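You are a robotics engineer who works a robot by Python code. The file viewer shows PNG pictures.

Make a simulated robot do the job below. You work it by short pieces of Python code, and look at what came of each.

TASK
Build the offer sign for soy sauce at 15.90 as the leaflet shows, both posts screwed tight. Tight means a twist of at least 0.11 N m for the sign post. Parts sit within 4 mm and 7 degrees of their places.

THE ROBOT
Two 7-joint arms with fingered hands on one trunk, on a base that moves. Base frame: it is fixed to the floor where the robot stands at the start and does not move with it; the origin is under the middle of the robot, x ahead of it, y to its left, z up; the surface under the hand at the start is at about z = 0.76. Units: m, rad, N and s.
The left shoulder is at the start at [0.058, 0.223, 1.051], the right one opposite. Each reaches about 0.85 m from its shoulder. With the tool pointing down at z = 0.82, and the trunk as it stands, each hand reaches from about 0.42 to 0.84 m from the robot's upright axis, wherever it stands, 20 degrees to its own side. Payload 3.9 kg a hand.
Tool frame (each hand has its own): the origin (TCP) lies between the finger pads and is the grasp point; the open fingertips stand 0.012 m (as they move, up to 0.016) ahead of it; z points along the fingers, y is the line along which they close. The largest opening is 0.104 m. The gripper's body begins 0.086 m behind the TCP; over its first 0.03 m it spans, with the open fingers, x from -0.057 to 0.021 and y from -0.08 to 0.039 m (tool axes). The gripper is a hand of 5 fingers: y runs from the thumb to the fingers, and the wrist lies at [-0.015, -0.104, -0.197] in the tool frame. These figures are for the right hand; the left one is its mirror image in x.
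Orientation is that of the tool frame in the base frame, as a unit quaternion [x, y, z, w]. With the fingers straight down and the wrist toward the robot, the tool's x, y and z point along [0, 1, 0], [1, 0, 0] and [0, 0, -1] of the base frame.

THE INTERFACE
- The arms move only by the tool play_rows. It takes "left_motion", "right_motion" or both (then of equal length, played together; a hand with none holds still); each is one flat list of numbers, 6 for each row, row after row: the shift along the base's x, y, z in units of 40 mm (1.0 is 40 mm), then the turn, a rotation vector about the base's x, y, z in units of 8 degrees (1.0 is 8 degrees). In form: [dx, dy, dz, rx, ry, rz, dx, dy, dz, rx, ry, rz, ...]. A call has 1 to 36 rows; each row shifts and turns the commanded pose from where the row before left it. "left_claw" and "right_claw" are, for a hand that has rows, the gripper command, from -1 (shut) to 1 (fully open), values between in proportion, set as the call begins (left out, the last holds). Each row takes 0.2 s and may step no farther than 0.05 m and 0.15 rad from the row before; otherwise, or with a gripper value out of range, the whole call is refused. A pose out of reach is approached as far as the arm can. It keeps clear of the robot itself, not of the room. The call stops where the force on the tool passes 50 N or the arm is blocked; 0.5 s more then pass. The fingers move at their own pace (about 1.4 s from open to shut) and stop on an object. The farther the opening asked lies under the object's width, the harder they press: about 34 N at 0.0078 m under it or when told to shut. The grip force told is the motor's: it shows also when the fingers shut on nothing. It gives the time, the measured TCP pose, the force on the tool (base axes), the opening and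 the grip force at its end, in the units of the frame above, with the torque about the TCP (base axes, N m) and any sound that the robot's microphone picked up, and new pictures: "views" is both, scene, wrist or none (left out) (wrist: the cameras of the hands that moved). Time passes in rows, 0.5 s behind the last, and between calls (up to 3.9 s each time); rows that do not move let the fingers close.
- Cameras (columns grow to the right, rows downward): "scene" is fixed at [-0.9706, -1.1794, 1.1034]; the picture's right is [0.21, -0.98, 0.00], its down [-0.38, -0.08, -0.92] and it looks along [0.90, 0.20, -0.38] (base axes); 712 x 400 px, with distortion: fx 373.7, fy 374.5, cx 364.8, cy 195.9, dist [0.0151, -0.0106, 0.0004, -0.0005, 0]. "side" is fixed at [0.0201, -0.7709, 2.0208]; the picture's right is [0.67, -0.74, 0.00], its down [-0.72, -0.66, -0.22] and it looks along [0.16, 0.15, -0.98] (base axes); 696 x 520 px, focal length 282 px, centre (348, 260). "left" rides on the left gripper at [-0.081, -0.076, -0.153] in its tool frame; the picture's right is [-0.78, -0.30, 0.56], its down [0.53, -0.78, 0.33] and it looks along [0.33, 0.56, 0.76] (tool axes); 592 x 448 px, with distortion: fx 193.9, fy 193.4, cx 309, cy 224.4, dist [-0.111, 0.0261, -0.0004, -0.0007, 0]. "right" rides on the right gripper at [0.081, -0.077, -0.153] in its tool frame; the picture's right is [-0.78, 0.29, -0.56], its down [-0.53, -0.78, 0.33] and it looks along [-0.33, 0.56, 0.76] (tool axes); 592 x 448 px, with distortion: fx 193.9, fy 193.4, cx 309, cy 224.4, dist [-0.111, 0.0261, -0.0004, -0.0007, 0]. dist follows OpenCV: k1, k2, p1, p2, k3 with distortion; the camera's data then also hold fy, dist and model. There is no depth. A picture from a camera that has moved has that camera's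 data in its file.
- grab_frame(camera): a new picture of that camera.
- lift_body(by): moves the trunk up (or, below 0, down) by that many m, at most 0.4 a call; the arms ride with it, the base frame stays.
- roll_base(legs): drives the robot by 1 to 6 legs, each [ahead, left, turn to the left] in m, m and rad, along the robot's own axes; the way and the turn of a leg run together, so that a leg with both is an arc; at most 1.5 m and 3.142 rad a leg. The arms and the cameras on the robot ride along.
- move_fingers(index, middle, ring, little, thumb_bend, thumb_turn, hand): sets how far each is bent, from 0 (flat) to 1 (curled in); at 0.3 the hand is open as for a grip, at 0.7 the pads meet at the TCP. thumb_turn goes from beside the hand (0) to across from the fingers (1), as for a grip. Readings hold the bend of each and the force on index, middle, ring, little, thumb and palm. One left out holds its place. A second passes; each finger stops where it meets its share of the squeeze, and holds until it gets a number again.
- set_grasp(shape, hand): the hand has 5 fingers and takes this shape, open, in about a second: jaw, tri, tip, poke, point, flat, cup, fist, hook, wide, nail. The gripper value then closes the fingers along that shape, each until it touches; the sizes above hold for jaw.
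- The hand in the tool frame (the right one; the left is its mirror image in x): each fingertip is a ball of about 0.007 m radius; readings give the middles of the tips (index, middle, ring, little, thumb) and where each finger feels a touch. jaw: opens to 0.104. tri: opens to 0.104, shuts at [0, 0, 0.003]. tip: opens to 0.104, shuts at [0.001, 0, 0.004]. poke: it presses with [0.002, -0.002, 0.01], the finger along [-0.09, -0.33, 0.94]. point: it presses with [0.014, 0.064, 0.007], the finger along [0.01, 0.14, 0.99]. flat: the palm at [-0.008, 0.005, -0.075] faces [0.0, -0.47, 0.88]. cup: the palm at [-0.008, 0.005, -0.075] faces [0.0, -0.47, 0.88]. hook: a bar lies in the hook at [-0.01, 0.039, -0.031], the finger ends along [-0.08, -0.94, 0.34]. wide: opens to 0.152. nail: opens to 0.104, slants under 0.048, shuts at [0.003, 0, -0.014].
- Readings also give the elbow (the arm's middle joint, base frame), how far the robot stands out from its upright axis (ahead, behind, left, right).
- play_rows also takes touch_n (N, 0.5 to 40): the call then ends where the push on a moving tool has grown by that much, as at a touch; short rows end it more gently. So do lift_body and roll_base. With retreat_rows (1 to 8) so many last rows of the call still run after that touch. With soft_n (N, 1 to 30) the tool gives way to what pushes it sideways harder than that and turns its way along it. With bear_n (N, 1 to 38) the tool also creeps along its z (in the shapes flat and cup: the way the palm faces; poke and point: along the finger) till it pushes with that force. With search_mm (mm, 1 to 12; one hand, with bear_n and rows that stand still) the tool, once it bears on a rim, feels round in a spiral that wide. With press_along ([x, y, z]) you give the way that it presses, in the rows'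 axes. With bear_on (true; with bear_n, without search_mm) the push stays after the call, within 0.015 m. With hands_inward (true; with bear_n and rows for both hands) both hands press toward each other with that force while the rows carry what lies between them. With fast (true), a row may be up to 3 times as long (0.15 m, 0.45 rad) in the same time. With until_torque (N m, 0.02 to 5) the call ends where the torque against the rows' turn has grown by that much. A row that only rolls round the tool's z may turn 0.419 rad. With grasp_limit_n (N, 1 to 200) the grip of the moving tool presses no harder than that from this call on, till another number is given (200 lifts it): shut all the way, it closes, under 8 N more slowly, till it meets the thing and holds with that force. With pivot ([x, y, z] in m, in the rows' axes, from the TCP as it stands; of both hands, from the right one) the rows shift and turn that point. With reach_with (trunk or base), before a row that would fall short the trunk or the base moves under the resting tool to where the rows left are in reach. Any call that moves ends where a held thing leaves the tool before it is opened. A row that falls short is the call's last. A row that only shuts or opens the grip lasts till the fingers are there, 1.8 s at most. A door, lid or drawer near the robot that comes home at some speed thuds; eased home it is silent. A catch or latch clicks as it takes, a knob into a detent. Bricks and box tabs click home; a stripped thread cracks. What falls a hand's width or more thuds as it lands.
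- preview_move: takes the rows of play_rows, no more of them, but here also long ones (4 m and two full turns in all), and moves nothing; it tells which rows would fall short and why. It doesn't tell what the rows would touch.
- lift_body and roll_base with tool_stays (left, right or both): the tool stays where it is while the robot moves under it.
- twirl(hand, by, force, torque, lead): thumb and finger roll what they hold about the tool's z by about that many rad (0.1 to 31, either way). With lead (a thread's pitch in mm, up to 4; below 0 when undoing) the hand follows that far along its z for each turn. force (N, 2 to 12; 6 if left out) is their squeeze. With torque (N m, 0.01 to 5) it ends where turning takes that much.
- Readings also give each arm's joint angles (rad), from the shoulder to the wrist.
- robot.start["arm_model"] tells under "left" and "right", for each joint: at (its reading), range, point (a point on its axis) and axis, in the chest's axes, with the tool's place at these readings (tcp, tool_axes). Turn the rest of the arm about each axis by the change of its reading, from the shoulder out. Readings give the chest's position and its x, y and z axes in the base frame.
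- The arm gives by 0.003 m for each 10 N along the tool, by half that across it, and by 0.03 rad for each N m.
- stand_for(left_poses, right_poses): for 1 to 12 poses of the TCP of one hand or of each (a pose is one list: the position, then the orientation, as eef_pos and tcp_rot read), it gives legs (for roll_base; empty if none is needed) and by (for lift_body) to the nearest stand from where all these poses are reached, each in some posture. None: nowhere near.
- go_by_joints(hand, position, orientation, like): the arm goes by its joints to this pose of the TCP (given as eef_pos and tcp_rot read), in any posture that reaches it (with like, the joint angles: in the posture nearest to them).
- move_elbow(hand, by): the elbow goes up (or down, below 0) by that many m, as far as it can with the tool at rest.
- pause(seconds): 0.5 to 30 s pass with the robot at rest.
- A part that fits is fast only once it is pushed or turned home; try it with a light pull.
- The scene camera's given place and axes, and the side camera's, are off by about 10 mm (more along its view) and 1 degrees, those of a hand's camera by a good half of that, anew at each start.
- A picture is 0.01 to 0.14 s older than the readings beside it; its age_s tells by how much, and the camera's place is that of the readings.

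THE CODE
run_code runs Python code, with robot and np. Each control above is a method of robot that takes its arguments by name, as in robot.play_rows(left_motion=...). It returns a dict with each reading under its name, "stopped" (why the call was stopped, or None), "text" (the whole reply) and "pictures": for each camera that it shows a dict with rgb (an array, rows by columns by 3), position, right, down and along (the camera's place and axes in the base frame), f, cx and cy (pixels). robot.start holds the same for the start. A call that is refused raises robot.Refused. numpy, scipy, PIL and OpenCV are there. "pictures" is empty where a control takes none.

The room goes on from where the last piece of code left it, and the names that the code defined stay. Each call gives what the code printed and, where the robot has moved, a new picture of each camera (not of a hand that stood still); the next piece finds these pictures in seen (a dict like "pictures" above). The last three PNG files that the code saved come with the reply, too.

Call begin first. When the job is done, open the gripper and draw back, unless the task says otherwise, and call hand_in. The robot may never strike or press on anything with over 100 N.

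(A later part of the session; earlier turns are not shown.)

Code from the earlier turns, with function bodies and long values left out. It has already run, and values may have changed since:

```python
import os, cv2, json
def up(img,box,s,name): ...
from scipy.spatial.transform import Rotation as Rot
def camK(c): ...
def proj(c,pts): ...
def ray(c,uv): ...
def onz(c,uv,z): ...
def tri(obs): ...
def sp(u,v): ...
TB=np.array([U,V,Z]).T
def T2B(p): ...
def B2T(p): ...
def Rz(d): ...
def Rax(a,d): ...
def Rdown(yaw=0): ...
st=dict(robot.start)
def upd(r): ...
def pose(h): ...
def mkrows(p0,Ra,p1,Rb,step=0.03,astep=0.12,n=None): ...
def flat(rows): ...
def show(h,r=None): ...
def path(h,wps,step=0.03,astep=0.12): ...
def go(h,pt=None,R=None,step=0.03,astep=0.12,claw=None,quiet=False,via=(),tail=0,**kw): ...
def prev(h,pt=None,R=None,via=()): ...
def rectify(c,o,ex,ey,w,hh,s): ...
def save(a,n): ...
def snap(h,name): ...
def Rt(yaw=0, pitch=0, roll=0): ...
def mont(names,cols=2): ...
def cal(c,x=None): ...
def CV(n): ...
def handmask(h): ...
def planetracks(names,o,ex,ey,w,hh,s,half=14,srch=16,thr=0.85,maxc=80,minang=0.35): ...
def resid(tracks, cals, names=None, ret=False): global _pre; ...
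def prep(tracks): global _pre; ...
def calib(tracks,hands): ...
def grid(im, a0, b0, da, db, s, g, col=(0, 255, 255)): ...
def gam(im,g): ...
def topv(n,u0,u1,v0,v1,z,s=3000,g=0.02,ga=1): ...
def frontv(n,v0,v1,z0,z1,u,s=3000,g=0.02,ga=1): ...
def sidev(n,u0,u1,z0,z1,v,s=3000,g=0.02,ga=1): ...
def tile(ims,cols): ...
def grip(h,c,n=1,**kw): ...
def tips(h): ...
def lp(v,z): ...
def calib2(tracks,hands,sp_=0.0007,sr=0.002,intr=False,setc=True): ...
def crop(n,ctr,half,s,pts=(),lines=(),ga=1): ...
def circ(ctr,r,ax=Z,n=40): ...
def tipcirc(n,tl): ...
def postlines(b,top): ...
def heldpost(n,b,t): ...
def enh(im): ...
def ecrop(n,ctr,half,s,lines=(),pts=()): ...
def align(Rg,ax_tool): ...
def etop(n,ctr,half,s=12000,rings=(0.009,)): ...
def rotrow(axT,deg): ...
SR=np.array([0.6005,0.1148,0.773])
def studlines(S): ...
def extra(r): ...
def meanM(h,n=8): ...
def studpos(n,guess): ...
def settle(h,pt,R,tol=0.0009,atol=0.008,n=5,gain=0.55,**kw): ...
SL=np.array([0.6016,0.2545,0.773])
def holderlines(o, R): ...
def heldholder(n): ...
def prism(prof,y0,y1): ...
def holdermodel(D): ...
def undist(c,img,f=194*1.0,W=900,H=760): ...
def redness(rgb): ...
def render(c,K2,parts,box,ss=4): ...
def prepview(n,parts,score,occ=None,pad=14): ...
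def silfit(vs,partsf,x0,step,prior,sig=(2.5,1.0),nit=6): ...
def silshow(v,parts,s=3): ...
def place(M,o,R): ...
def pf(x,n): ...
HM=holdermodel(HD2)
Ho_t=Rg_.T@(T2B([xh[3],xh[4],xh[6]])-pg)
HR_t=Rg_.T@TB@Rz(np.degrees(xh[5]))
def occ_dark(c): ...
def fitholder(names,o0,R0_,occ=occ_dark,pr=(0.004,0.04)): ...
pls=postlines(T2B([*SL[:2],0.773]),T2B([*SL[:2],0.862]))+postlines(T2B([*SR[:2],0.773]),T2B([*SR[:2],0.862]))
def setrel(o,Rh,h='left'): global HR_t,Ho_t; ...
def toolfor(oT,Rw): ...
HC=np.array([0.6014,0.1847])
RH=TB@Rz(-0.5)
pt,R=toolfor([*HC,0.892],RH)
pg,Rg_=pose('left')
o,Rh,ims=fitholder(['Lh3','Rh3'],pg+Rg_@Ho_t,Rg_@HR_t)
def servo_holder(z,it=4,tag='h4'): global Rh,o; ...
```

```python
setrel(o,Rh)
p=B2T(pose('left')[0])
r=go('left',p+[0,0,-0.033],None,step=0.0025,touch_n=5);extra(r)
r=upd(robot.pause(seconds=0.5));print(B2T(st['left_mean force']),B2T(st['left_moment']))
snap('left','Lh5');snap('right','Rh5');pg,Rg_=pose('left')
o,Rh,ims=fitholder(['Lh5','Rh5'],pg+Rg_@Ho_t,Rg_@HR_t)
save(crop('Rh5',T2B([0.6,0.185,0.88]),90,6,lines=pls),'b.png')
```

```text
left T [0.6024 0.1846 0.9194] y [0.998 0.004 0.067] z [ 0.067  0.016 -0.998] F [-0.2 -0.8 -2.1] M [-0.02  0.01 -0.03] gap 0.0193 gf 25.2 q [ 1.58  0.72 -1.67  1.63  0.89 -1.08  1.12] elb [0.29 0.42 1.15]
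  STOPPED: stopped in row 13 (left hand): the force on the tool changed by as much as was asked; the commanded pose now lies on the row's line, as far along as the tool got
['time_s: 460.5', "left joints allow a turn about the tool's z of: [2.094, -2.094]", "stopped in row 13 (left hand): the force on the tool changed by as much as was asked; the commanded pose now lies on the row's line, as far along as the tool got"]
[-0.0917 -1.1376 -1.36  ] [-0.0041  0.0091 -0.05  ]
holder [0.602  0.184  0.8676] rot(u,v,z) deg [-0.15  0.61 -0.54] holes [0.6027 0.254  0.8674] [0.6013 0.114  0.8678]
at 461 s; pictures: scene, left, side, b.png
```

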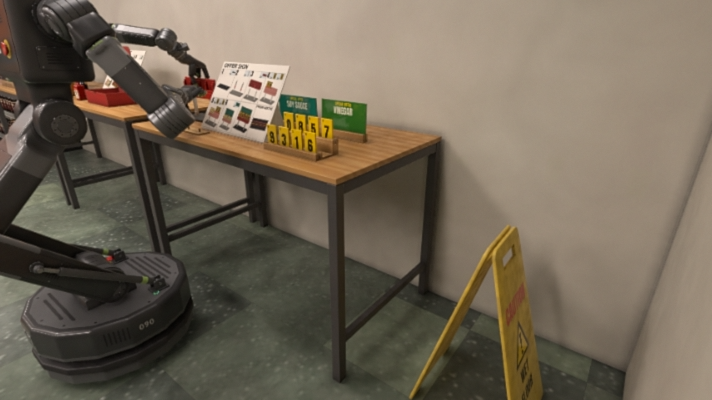

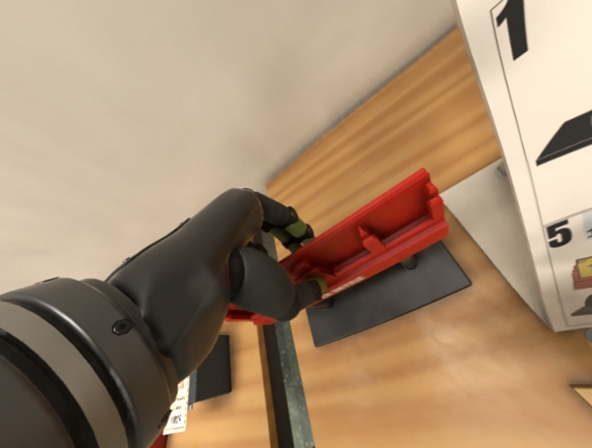

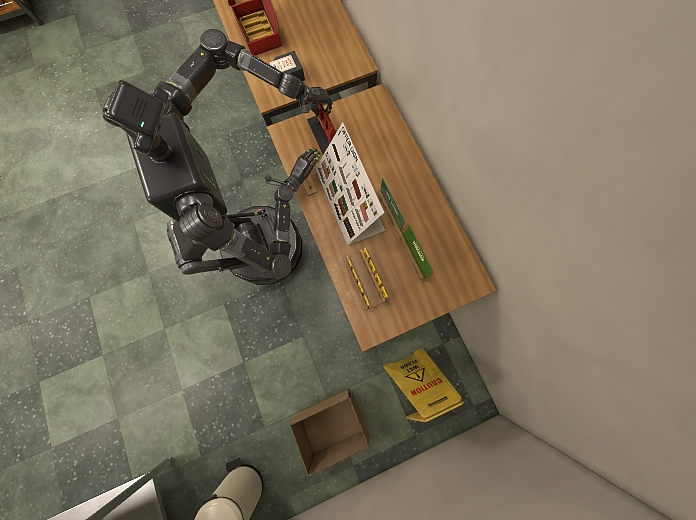

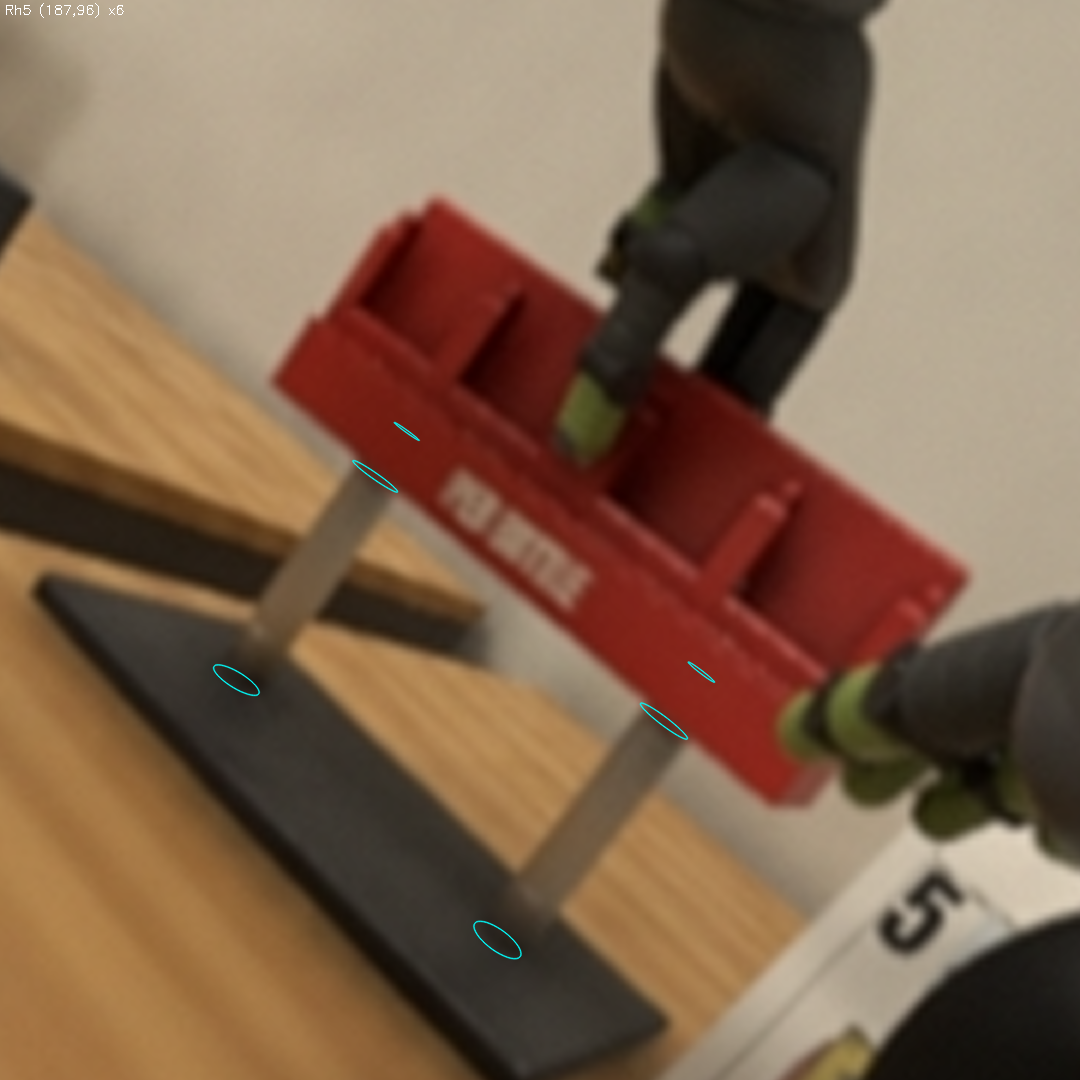

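```python
setrel(o,Rh)
for i in range(9):
    r=upd(robot.play_rows(left_motion=[0,0,-0.05,0,0,0]+[0.]*12))
    print(B2T(st['left_eef_pos']),B2T(st['left_mean force']).round(1),B2T(st['left_moment']).round(2),[l for l in r['text'].split('\n') if 'sound' in l or 'click' in l or 'hear' in l],r['stopped'])
    if st['left_mean force'][2]>18 or r['stopped']: break
extra(r)
snap('left','Lh6');snap('right','Rh6');pg,Rg_=pose('left')
o,Rh,ims=fitholder(['Lh6','Rh6'],pg+Rg_@Ho_t,Rg_@HR_t)
save(crop('Rh6',T2B([0.6,0.185,0.88]),90,6,lines=pls),'b.png')
```

```text
[0.6027 0.1844 0.9191] [-0.2 -0.3  1.2] [ 0.01  0.03 -0.07] [] None
[0.6028 0.1867 0.919 ] [0.4 0.1 5.2] [-0.03  0.07 -0.01] [] None
[0.6031 0.1868 0.9187] [-0.1  1.5  7.8] [-0.05  0.1   0.01] [] None
[0.6031 0.1866 0.9185] [-0.   1.8 11.3] [ 0.02  0.14 -0.02] [] None
[0.6036 0.1864 0.9166] [ 0.3  1.9 12.7] [0.02 0.15 0.01] [] None
[0.6035 0.1862 0.9164] [-0.5  2.3 15.2] [ 0.02  0.2  -0.04] [] None
[0.6032 0.1855 0.9174] [-0.   1.2 17.7] [-0.    0.17 -0.01] [] None
[0.6033 0.1852 0.9172] [-0.5  1.4 20.3] [0.01 0.23 0.02] [] None
['time_s: 467.0', "left joints allow a turn about the tool's z of: [2.094, -2.094]"]
holder [0.6021 0.1833 0.8674] rot(u,v,z) deg [-0.07  2.31 -0.51] holes [0.6028 0.2533 0.8673] [0.6015 0.1133 0.8675]
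at 467 s; pictures: scene, side, b.png
```

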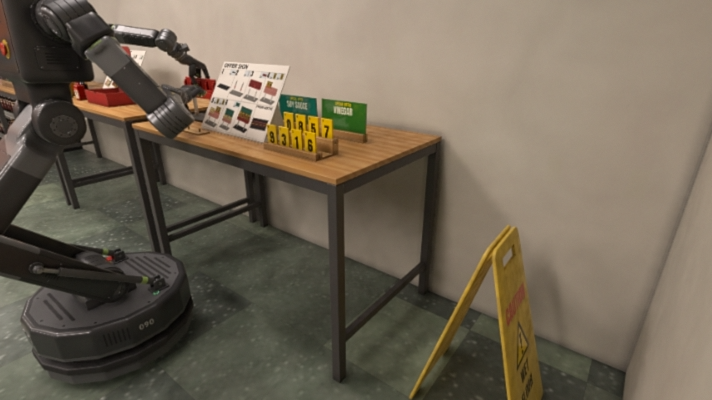

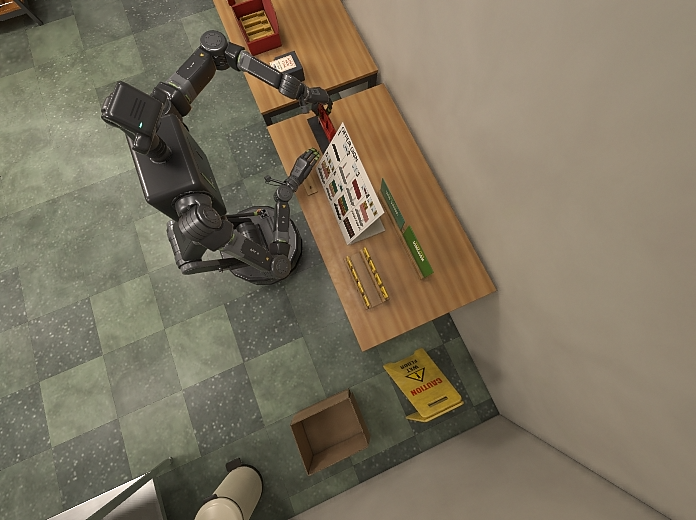

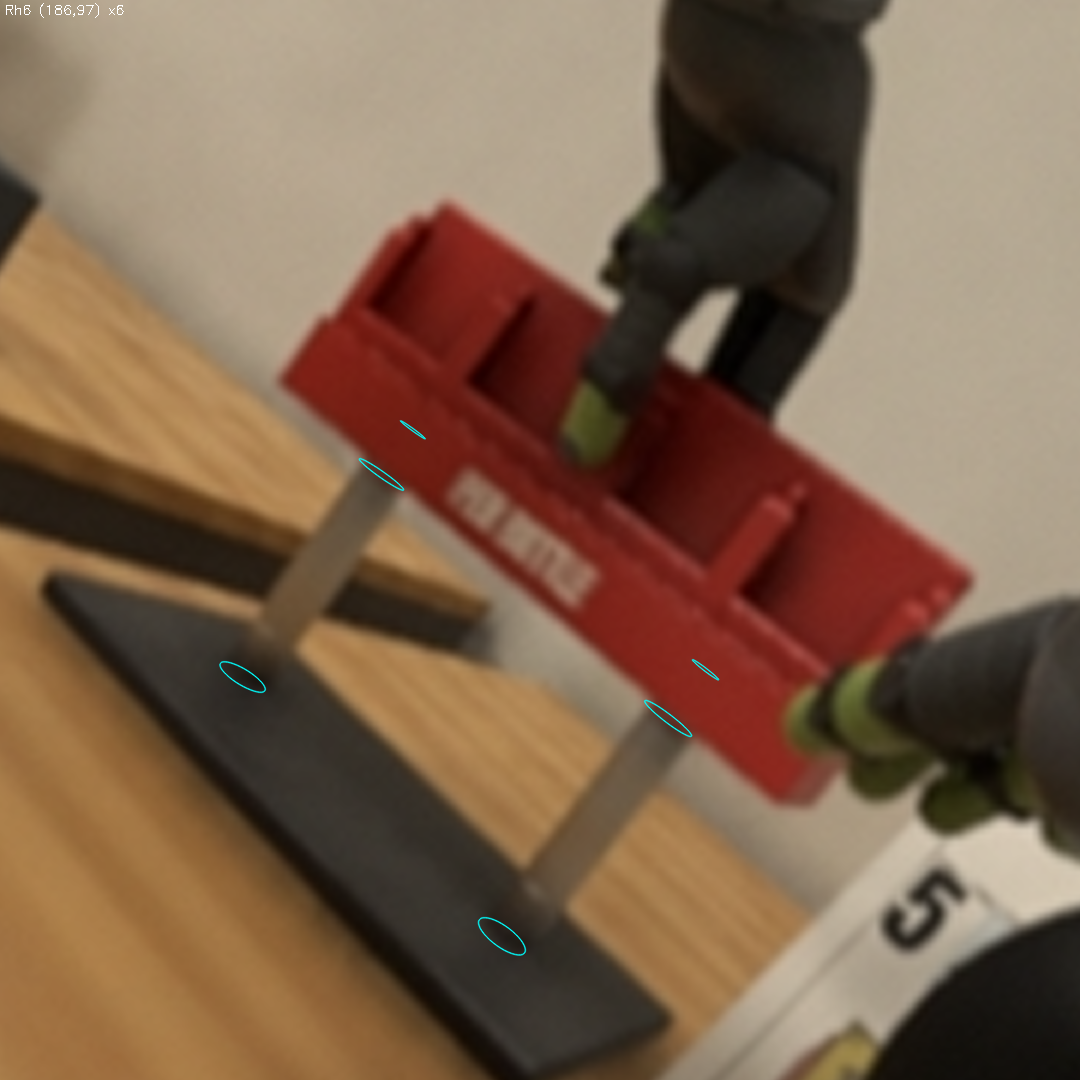

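```python
for i in range(6):
    r=upd(robot.play_rows(left_motion=[0,0,0.065,0,0,0]+[0.]*12))
    print(B2T(st['left_eef_pos']),B2T(st['left_mean force']).round(1))
    if st['left_mean force'][2]<2: break
grip('left',-0.2,5);tips('left')
p=B2T(pose('left')[0])
go('left',p+[0,0,0.085],None,step=0.012)
snap('left','Lh7');snap('right','Rh7')
o,Rh,ims=fitholder(['Lh7','Rh7'],o,Rh)
for pt,R in [([0.50,0.10,0.83],Rt(20,60)),([0.52,0.14,0.84],Rt(20,70)),([0.52,0.14,0.84],Rt(40,65))]:
    prev('right',pt,R)
```

```text
[0.6033 0.1852 0.9174] [-0.4  1.  16.6]
[0.6033 0.1852 0.9176] [ 0.1  1.2 14. ]
[0.6031 0.1852 0.9179] [-0.5  0.4  9.9]
[0.6033 0.1842 0.9177] [0.5 0.2 7.2]
[0.603  0.1843 0.9179] [0.5 0.2 3.6]
[0.6016 0.1849 0.9176] [ 0.4 -0.2  0.6]
left tri gap 0.0417 gf 0.1 ff [0.0, 0.0, 4.2, 0.0, 0.0, 0.0] tips [[-0.0095, 0.0281, 0.0037], [0.0087, 0.029, 0.0037], [0.0248, -0.008, -0.0528], [0.0359, -0.0077, -0.0623], [-0.0003, -0.0291, 0.003]]
left T [0.6024 0.1852 1.0038] y [0.998 0.007 0.069] z [ 0.068  0.018 -0.997] F [-0.7 -0.6  0.6] M [ 0.   -0.03  0.02] gap 0.0417 gf 0.0 q [ 1.71  0.72 -1.59  1.63  1.04 -1.21  1.02] elb [0.28 0.42 1.18]
holder [0.6033 0.1842 0.8675] rot(u,v,z) deg [-0.11  1.83 -0.52] holes [0.6039 0.2542 0.8674] [0.6026 0.1142 0.8677]
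every row is in reach
right fingertips at the last pose, as now bent (base frame): [[0.529, -0.109, 0.88], [0.529, -0.126, 0.88], [0.524, -0.143, 0.882], [0.506, -0.157, 0.89], [0.469, -0.111, 0.779]]
every row is in reach
right fingertips at the last pose, as now bent (base frame): [[0.554, -0.08, 0.894], [0.554, -0.097, 0.895], [0.549, -0.114, 0.896], [0.53, -0.128, 0.901], [0.513, -0.083, 0.785]]
every row is in reach
right fingertips at the last pose, as now bent (base frame): [[0.556, -0.072, 0.892], [0.562, -0.088, 0.893], [0.563, -0.105, 0.894], [0.55, -0.124, 0.9], [0.509, -0.091, 0.786]]
at 475 s; pictures: scene, left, side
```

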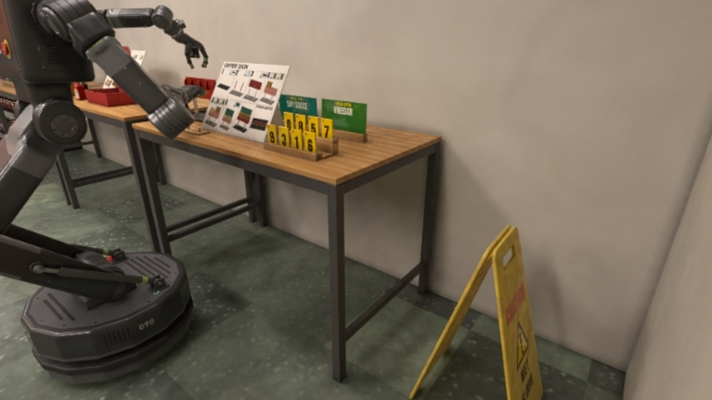

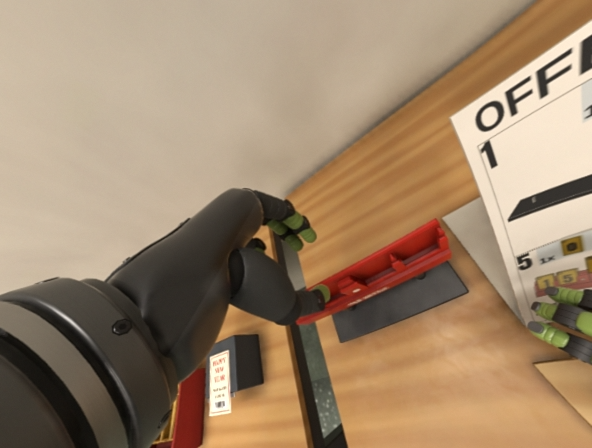

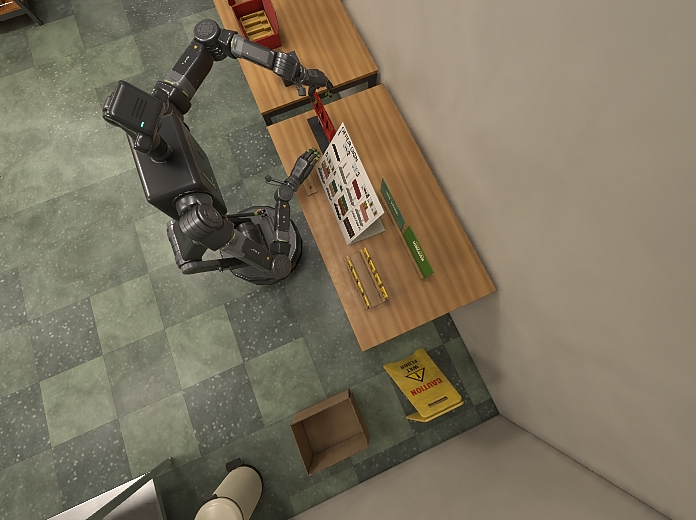

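```python
go('right',[0.49,0.10,0.86],Rt(8,65),via=[([0.45,0.06,0.87],Rt(20,55))],step=0.02,astep=0.08,touch_n=6)
snap('right','Rh8')
print(B2T(CV('Rh8')['position']))
save(frontv('Rh8',0.05,0.32,0.755,0.96,0.6015,4800,0.01,0.8),'a.png')
```

```text
right T [0.4899 0.1013 0.8589] y [0.418 0.062 0.906] z [ 0.898  0.123 -0.422] F [ 0.   0.2 -0.1] M [ 0.06 -0.01  0.  ] gap 0.1037 gf 0.2 q [ 0.27 -0.02 -1.    1.53 -1.6  -0.86  1.63] elb [ 0.1  -0.2   0.84]
[0.2976 0.1634 0.8548]
at 480 s; pictures: scene, right, side, a.png
```

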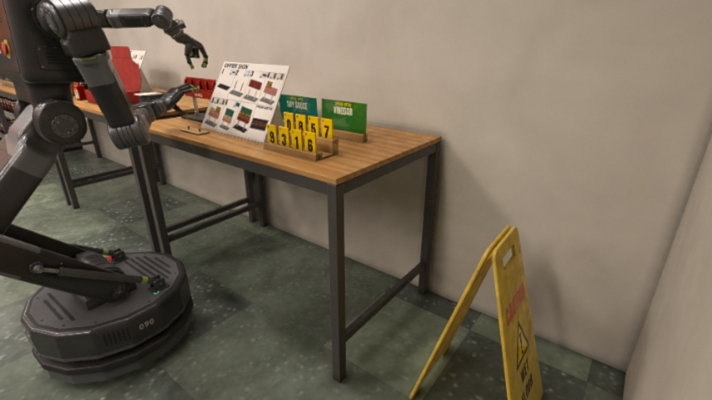

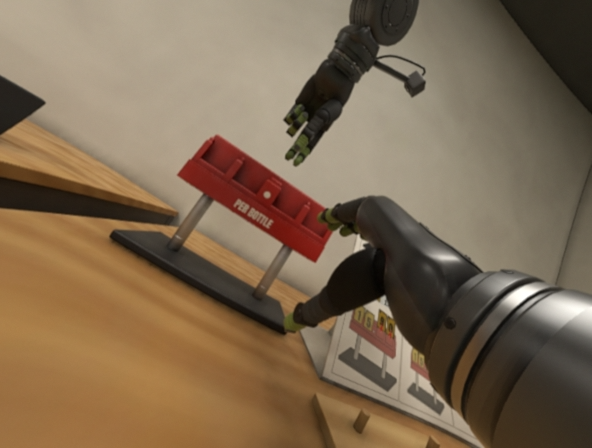

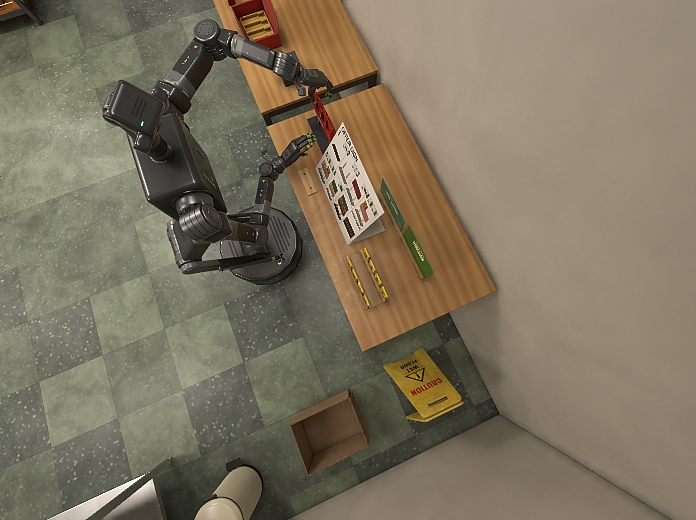

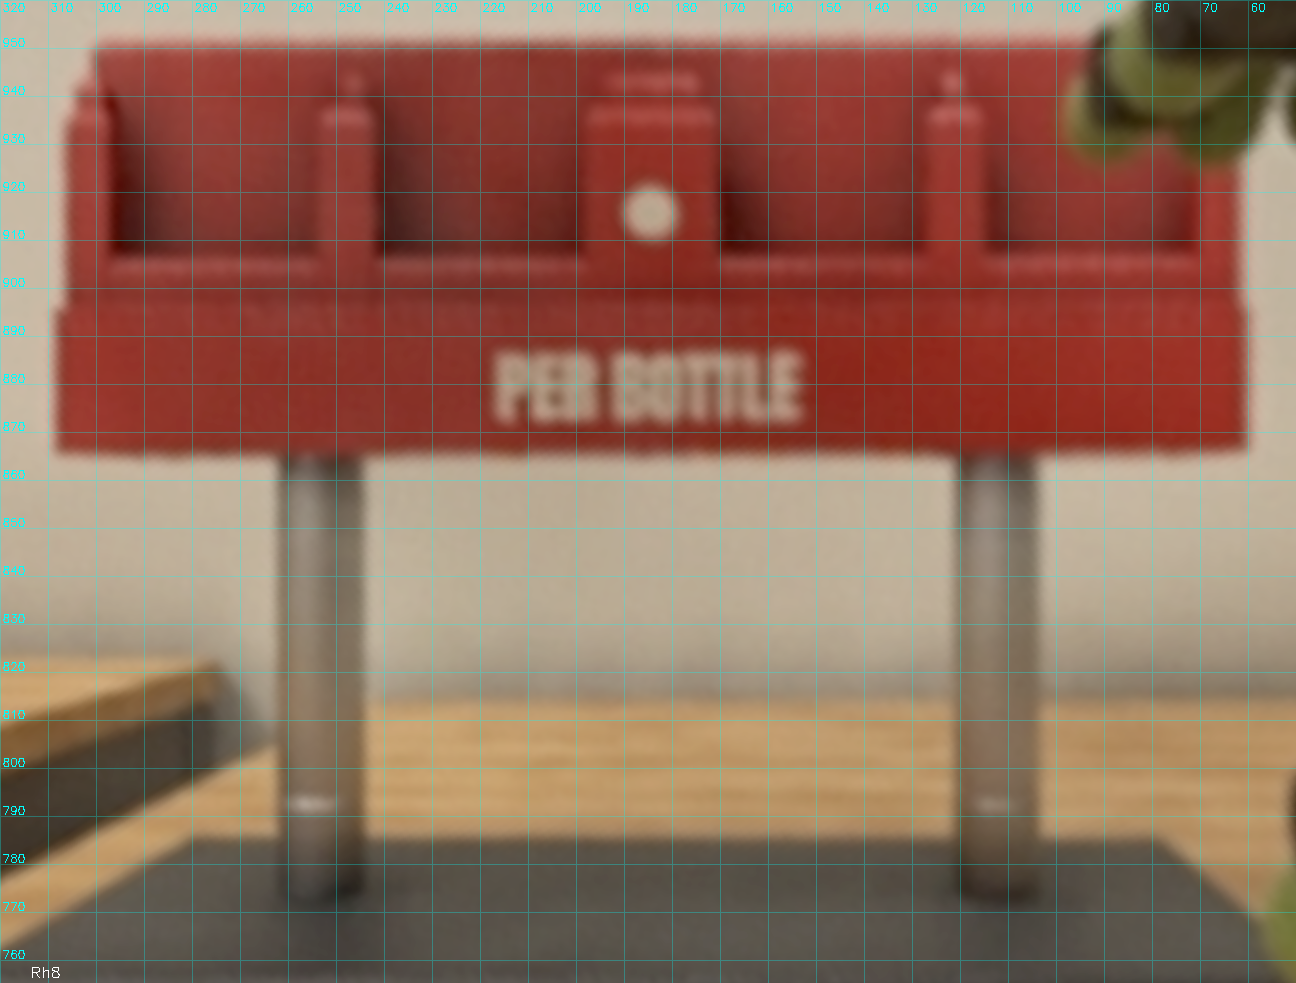

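```python
go('right',[0.42,-0.30,0.96],Rt(5,0),via=[([0.45,0.05,0.88],Rt(15,50)),([0.42,-0.15,0.93],Rt(15,25))])
wp=[([0.52,0.30,1.02],Rt(5,15)),([0.55,0.385,0.95],Rt(15,50))]
prev('left',[0.60,0.385,0.873],Rt(15,65),via=wp)
```

```text
right T [ 0.4209 -0.3017  0.9603] y [ 0.996  0.084 -0.005] z [-0.005  0.003 -1.   ] F [ 0.4 -0.7  0. ] M [ 0.01 -0.03  0.  ] gap 0.1037 gf 0.1 q [ 0.52  1.03 -0.23  2.24  0.94 -1.57  0.61] elb [ 0.12 -0.5   1.01]
every row is in reach
left fingertips at the last pose, as now bent (base frame): [[0.719, 0.095, 0.895], [0.722, 0.113, 0.895], [0.657, 0.14, 0.888], [0.652, 0.151, 0.89], [0.696, 0.108, 0.844]]
at 484 s; pictures: scene, right, side
```

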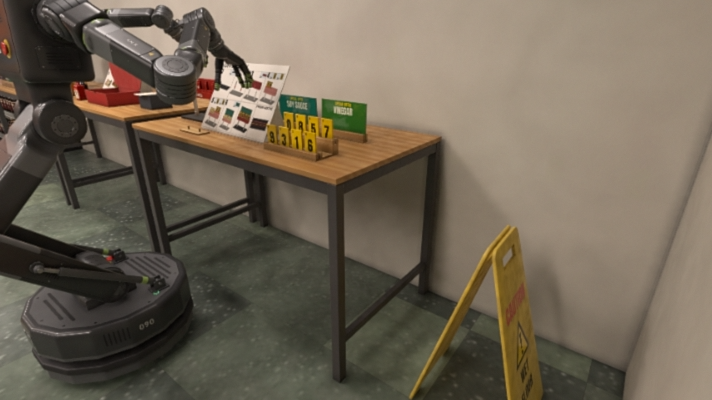

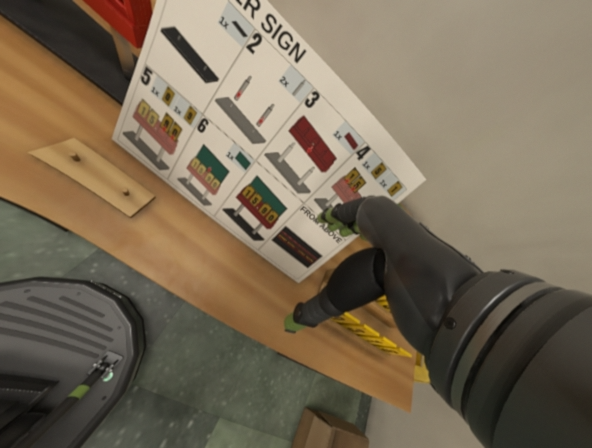

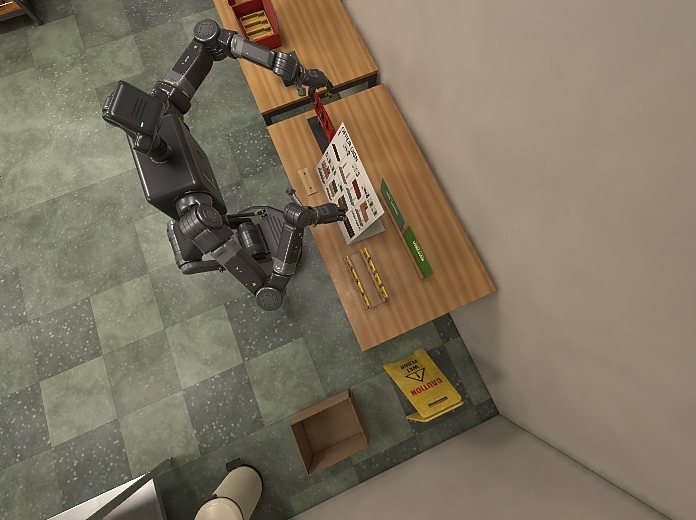

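```python
save(tile([topv(n,0.3,0.8,0.25,0.75,z,1100,0.05,0.7) for n,z in [('Lh7',0.765),('S1',0.765),('Lh7',0.84),('S1',0.84)]],2),'a.png')
```

```text
at 484 s; pictures: a.png
```

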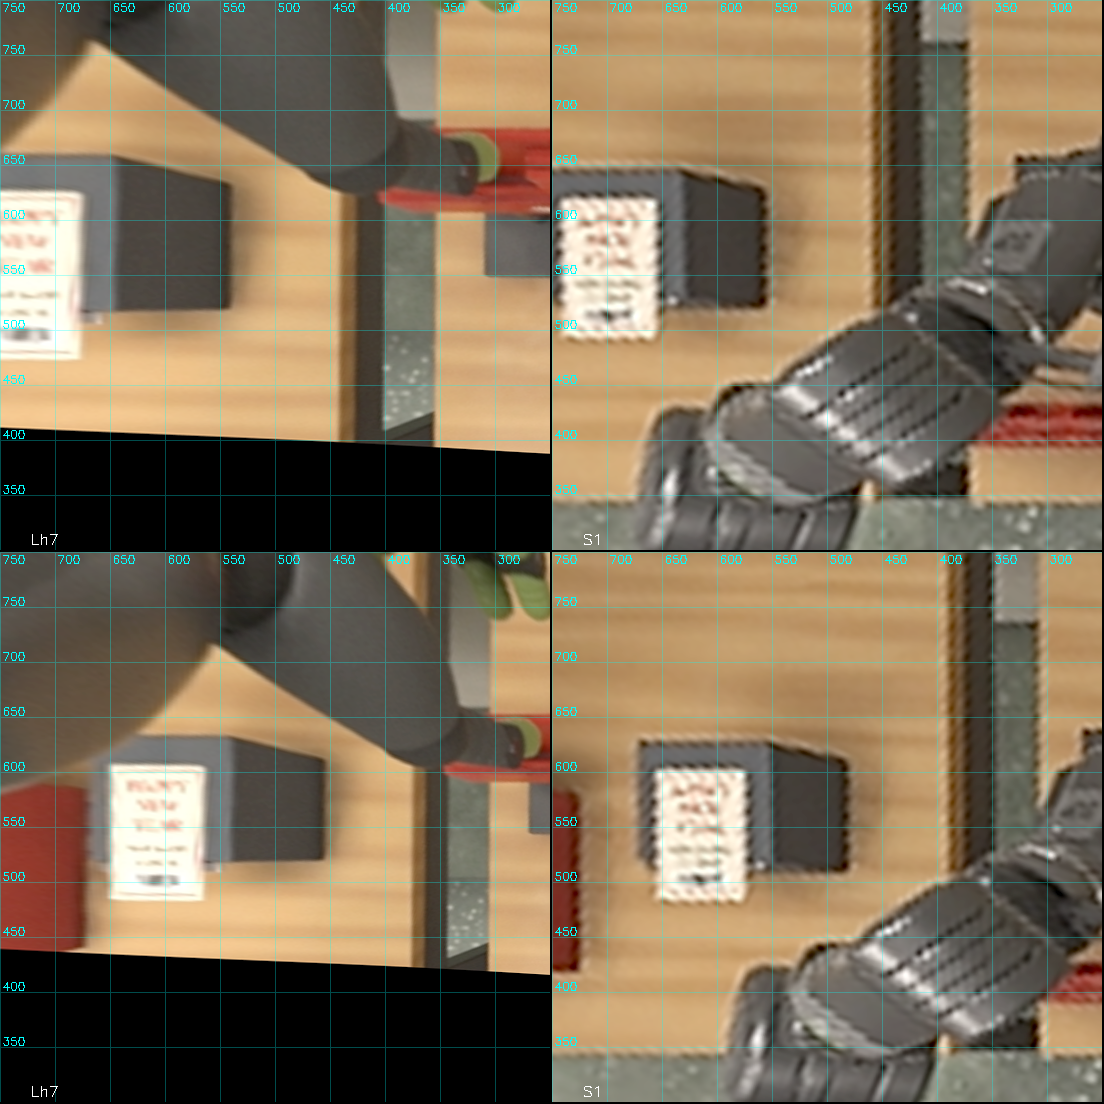

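```python
go('left',[0.55,0.385,0.95],Rt(15,50),via=wp[:1],step=0.025,astep=0.1)
snap('left','Li0')
r=go('left',[0.60,0.385,0.873],Rt(15,65),step=0.012,astep=0.05,touch_n=5)
snap('left','Li1');print(B2T(CV('Li1')['position']))
save(frontv('Li1',0.05,0.32,0.755,0.96,0.6015,4800,0.01,0.8),'a.png')
```

```text
left T [0.5488 0.3854 0.9487] y [0.621 0.162 0.767] z [ 0.74   0.201 -0.642] F [-0.2  0.2 -0.7] M [-0.   -0.02 -0.03] gap 0.0414 gf 0.1 q [ 1.23  1.29 -1.68  2.02 -0.48 -1.08  1.97] elb [0.12 0.53 1.12]
left T [0.6011 0.3845 0.8721] y [0.41  0.111 0.905] z [ 0.875  0.233 -0.425] F [-0.3 -0.1 -0.1] M [-0.03 -0.   -0.02] gap 0.0414 gf 0.0 q [ 1.07  0.99 -1.78  1.56 -0.9  -1.26  2.37] elb [0.19 0.48 1.05]
[0.4603 0.2633 0.8737]
at 492 s; pictures: scene, left, side, a.png
```

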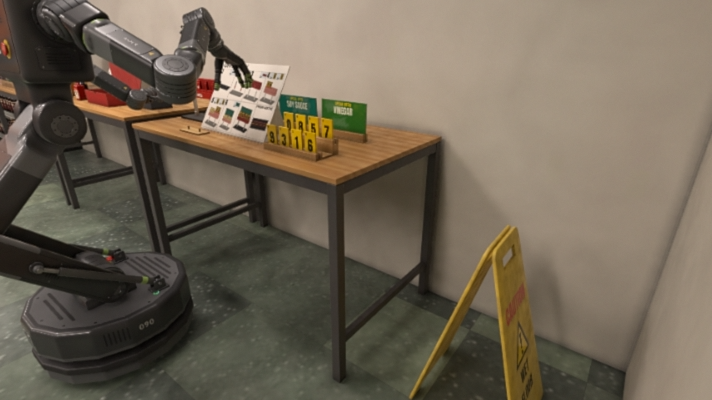

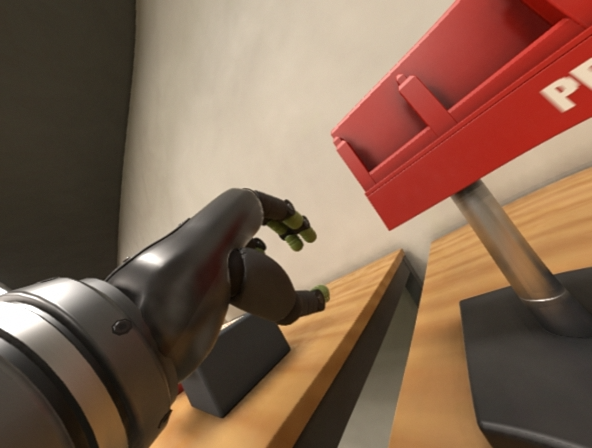

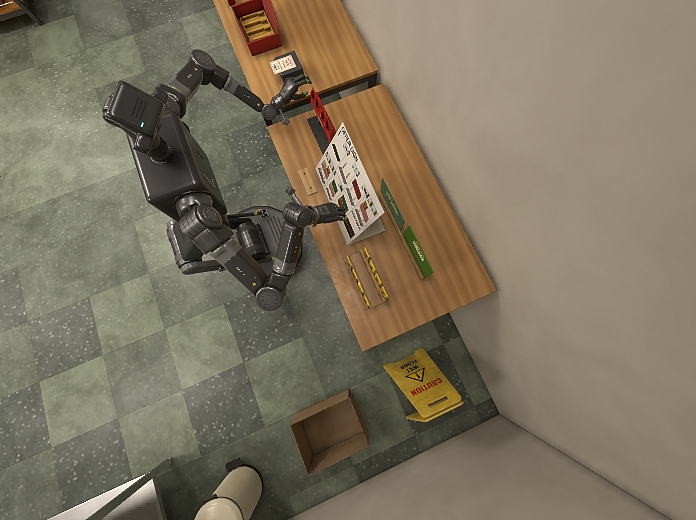

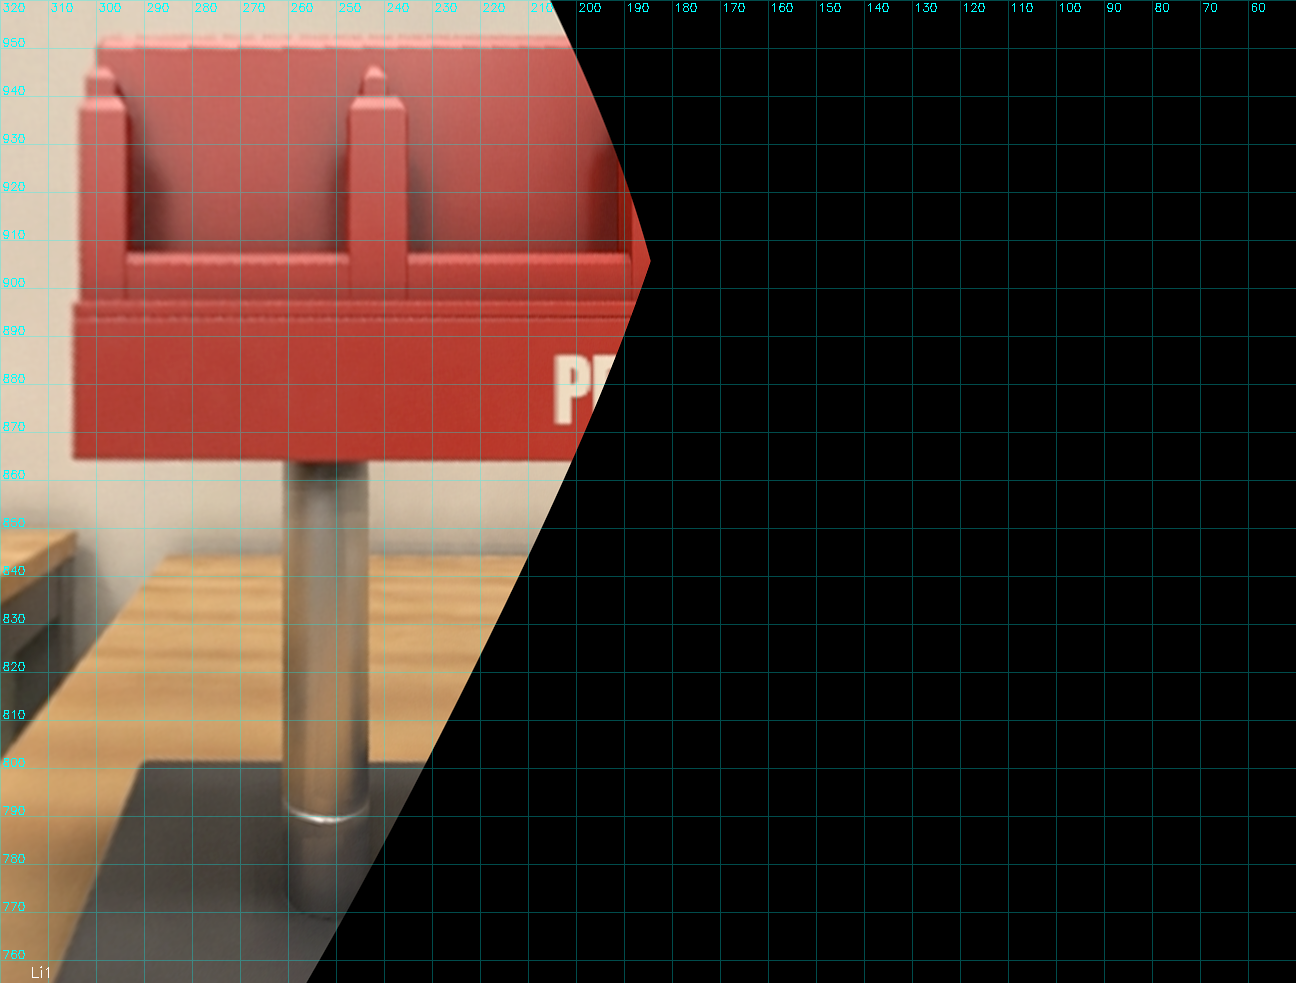

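```python
r=go('left',[0.60,0.385,0.860],Rt(15,65),step=0.006,touch_n=5)
snap('left','Li2');print(B2T(CV('Li2')['position']))
save(frontv('Li2',0.20,0.32,0.83,0.90,0.6015,8000,0.01,0.8),'a.png')
go('left',[0.55,0.385,0.95],Rt(15,50),step=0.02,astep=0.1)
go('left',[0.66,0.33,1.02],Rt(0,-5),via=[([0.58,0.38,1.02],Rt(5,10))]);snap('left','Li3')
go('left',[0.68,0.23,1.02],Rt(0,-5));snap('left','Li4')
o,Rh,ims=fitholder(['Li0','Li3','Li4','Rh8'],o,Rh)
save(tile([topv(n,0.57,0.635,0.055,0.315,0.940,5000,0.01,0.6) for n in ['Li3','Li4']],1),'b.png')
```

```text
left T [0.5995 0.3867 0.8615] y [0.411 0.112 0.905] z [ 0.875  0.231 -0.426] F [ 0.2 -0.6 -0.1] M [-0.    0.01 -0.03] gap 0.0414 gf 0.1 q [ 1.05  0.97 -1.78  1.53 -0.91 -1.27  2.4 ] elb [0.19 0.48 1.05]
[0.4574 0.2636 0.862 ]
left T [0.5496 0.3836 0.9496] y [0.621 0.165 0.766] z [ 0.738  0.204 -0.643] F [ 0.3 -0.7 -0.3] M [ 0.02  0.01 -0.02] gap 0.0414 gf 0.2 q [ 1.25  1.28 -1.71  2.02 -0.48 -1.1   1.98] elb [0.13 0.53 1.12]
left T [0.6614 0.3292 1.0199] y [ 0.996  0.003 -0.086] z [-0.086  0.003 -0.996] F [-0.4 -0.8  0.8] M [ 0.01 -0.01 -0.01] gap 0.0414 gf 0.1 q [ 1.77  0.73 -1.64  1.06  1.45 -1.13  0.37] elb [0.28 0.42 1.2 ]
left T [0.6799 0.232  1.0192] y [ 0.996 -0.001 -0.086] z [-0.086 -0.004 -0.996] F [-1.1 -0.2  0.1] M [0.01 0.   0.02] gap 0.0414 gf 0.1 q [ 1.77  0.53 -1.65  1.02  1.41 -1.14  0.54] elb [0.32 0.37 1.2 ]
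holder [0.6015 0.1844 0.8677] rot(u,v,z) deg [-0.24  1.96 -0.35] holes [0.6019 0.2544 0.8674] [0.601  0.1144 0.868 ]
at 499 s; pictures: scene, left, side, a.png, b.png
```

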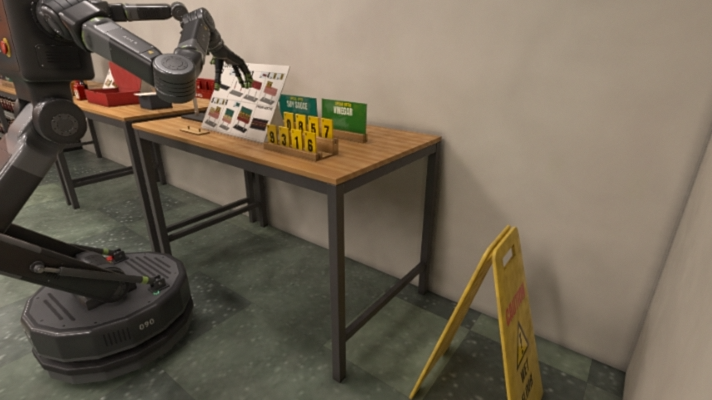

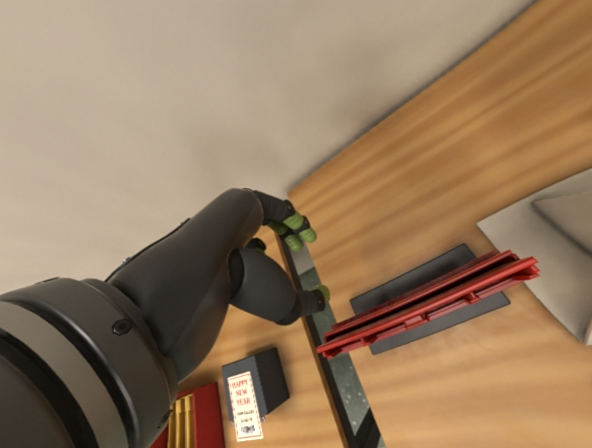

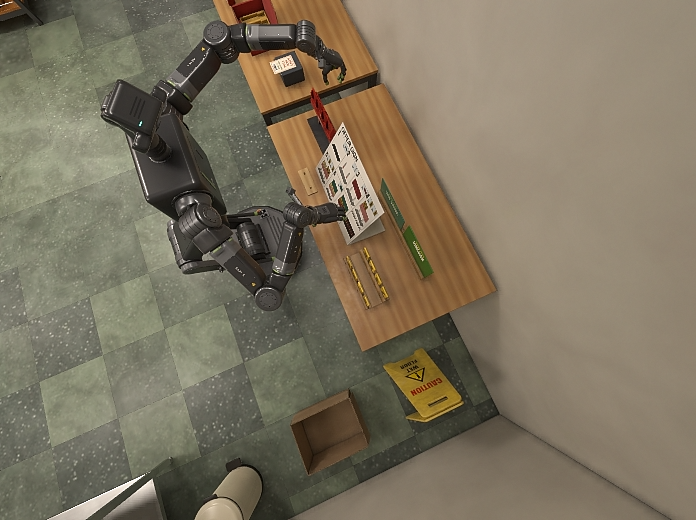

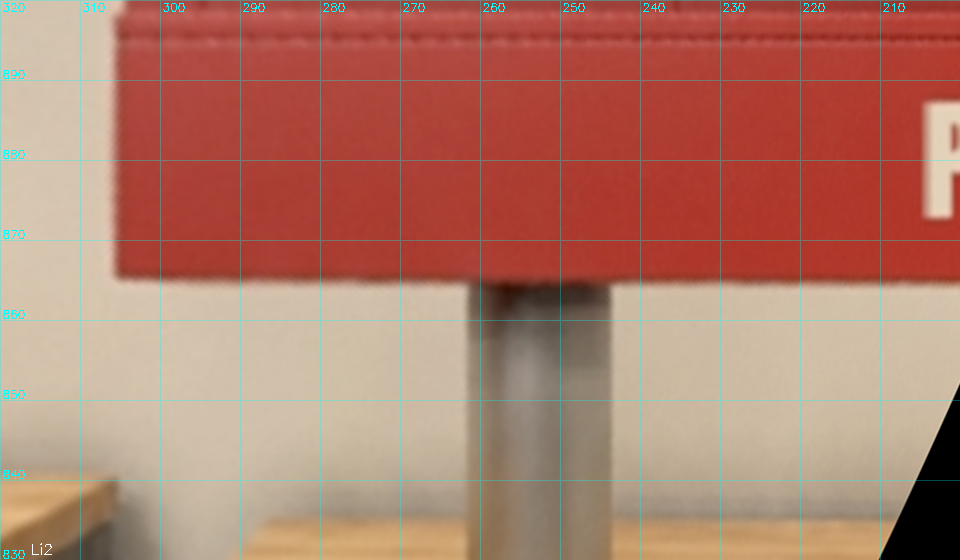

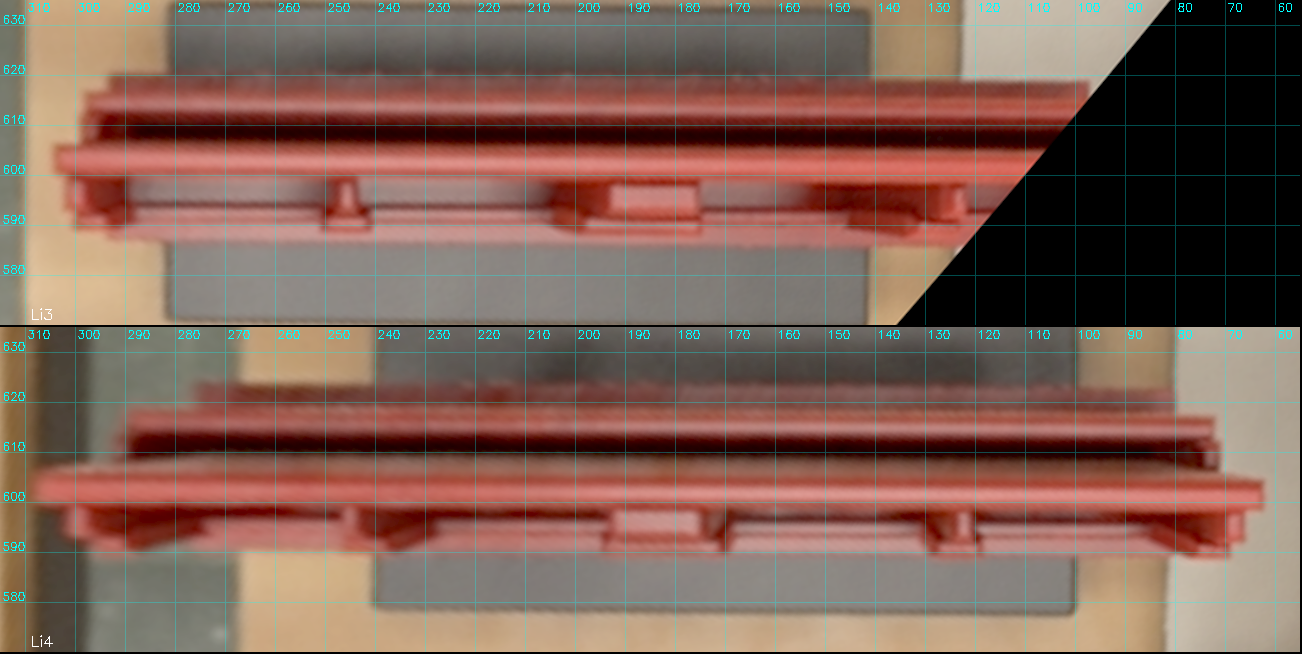

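```python
go('left',[0.50,0.36,1.02],Rt(0,10))
save(tile([topv(n,0.42,0.46,-0.69,-0.44,0.8455,5200,0.01) for n in ['R5','R6','R7','R8']]+[topv(n,0.50,0.54,-0.69,-0.44,0.8805,5200,0.01) for n in ['R5','R6','R7','R8']],1),'a.png')
save(tile([frontv('R5',-0.69,-0.44,0.76,0.86,0.436,5200,0.01),frontv('R5',-0.69,-0.44,0.80,0.90,0.517,5200,0.01)],1),'b.png')
```

```text
left T [0.499  0.3617 1.019 ] y [0.985 0.005 0.172] z [ 0.172 -0.002 -0.985] F [ 0.7 -0.   0.1] M [-0.02 -0.02  0.  ] gap 0.0414 gf 0.0 q [ 1.8   1.38 -1.66  2.01  1.1  -1.    0.78] elb [0.11 0.54 1.18]
at 502 s; pictures: scene, left, side, a.png, b.png
```

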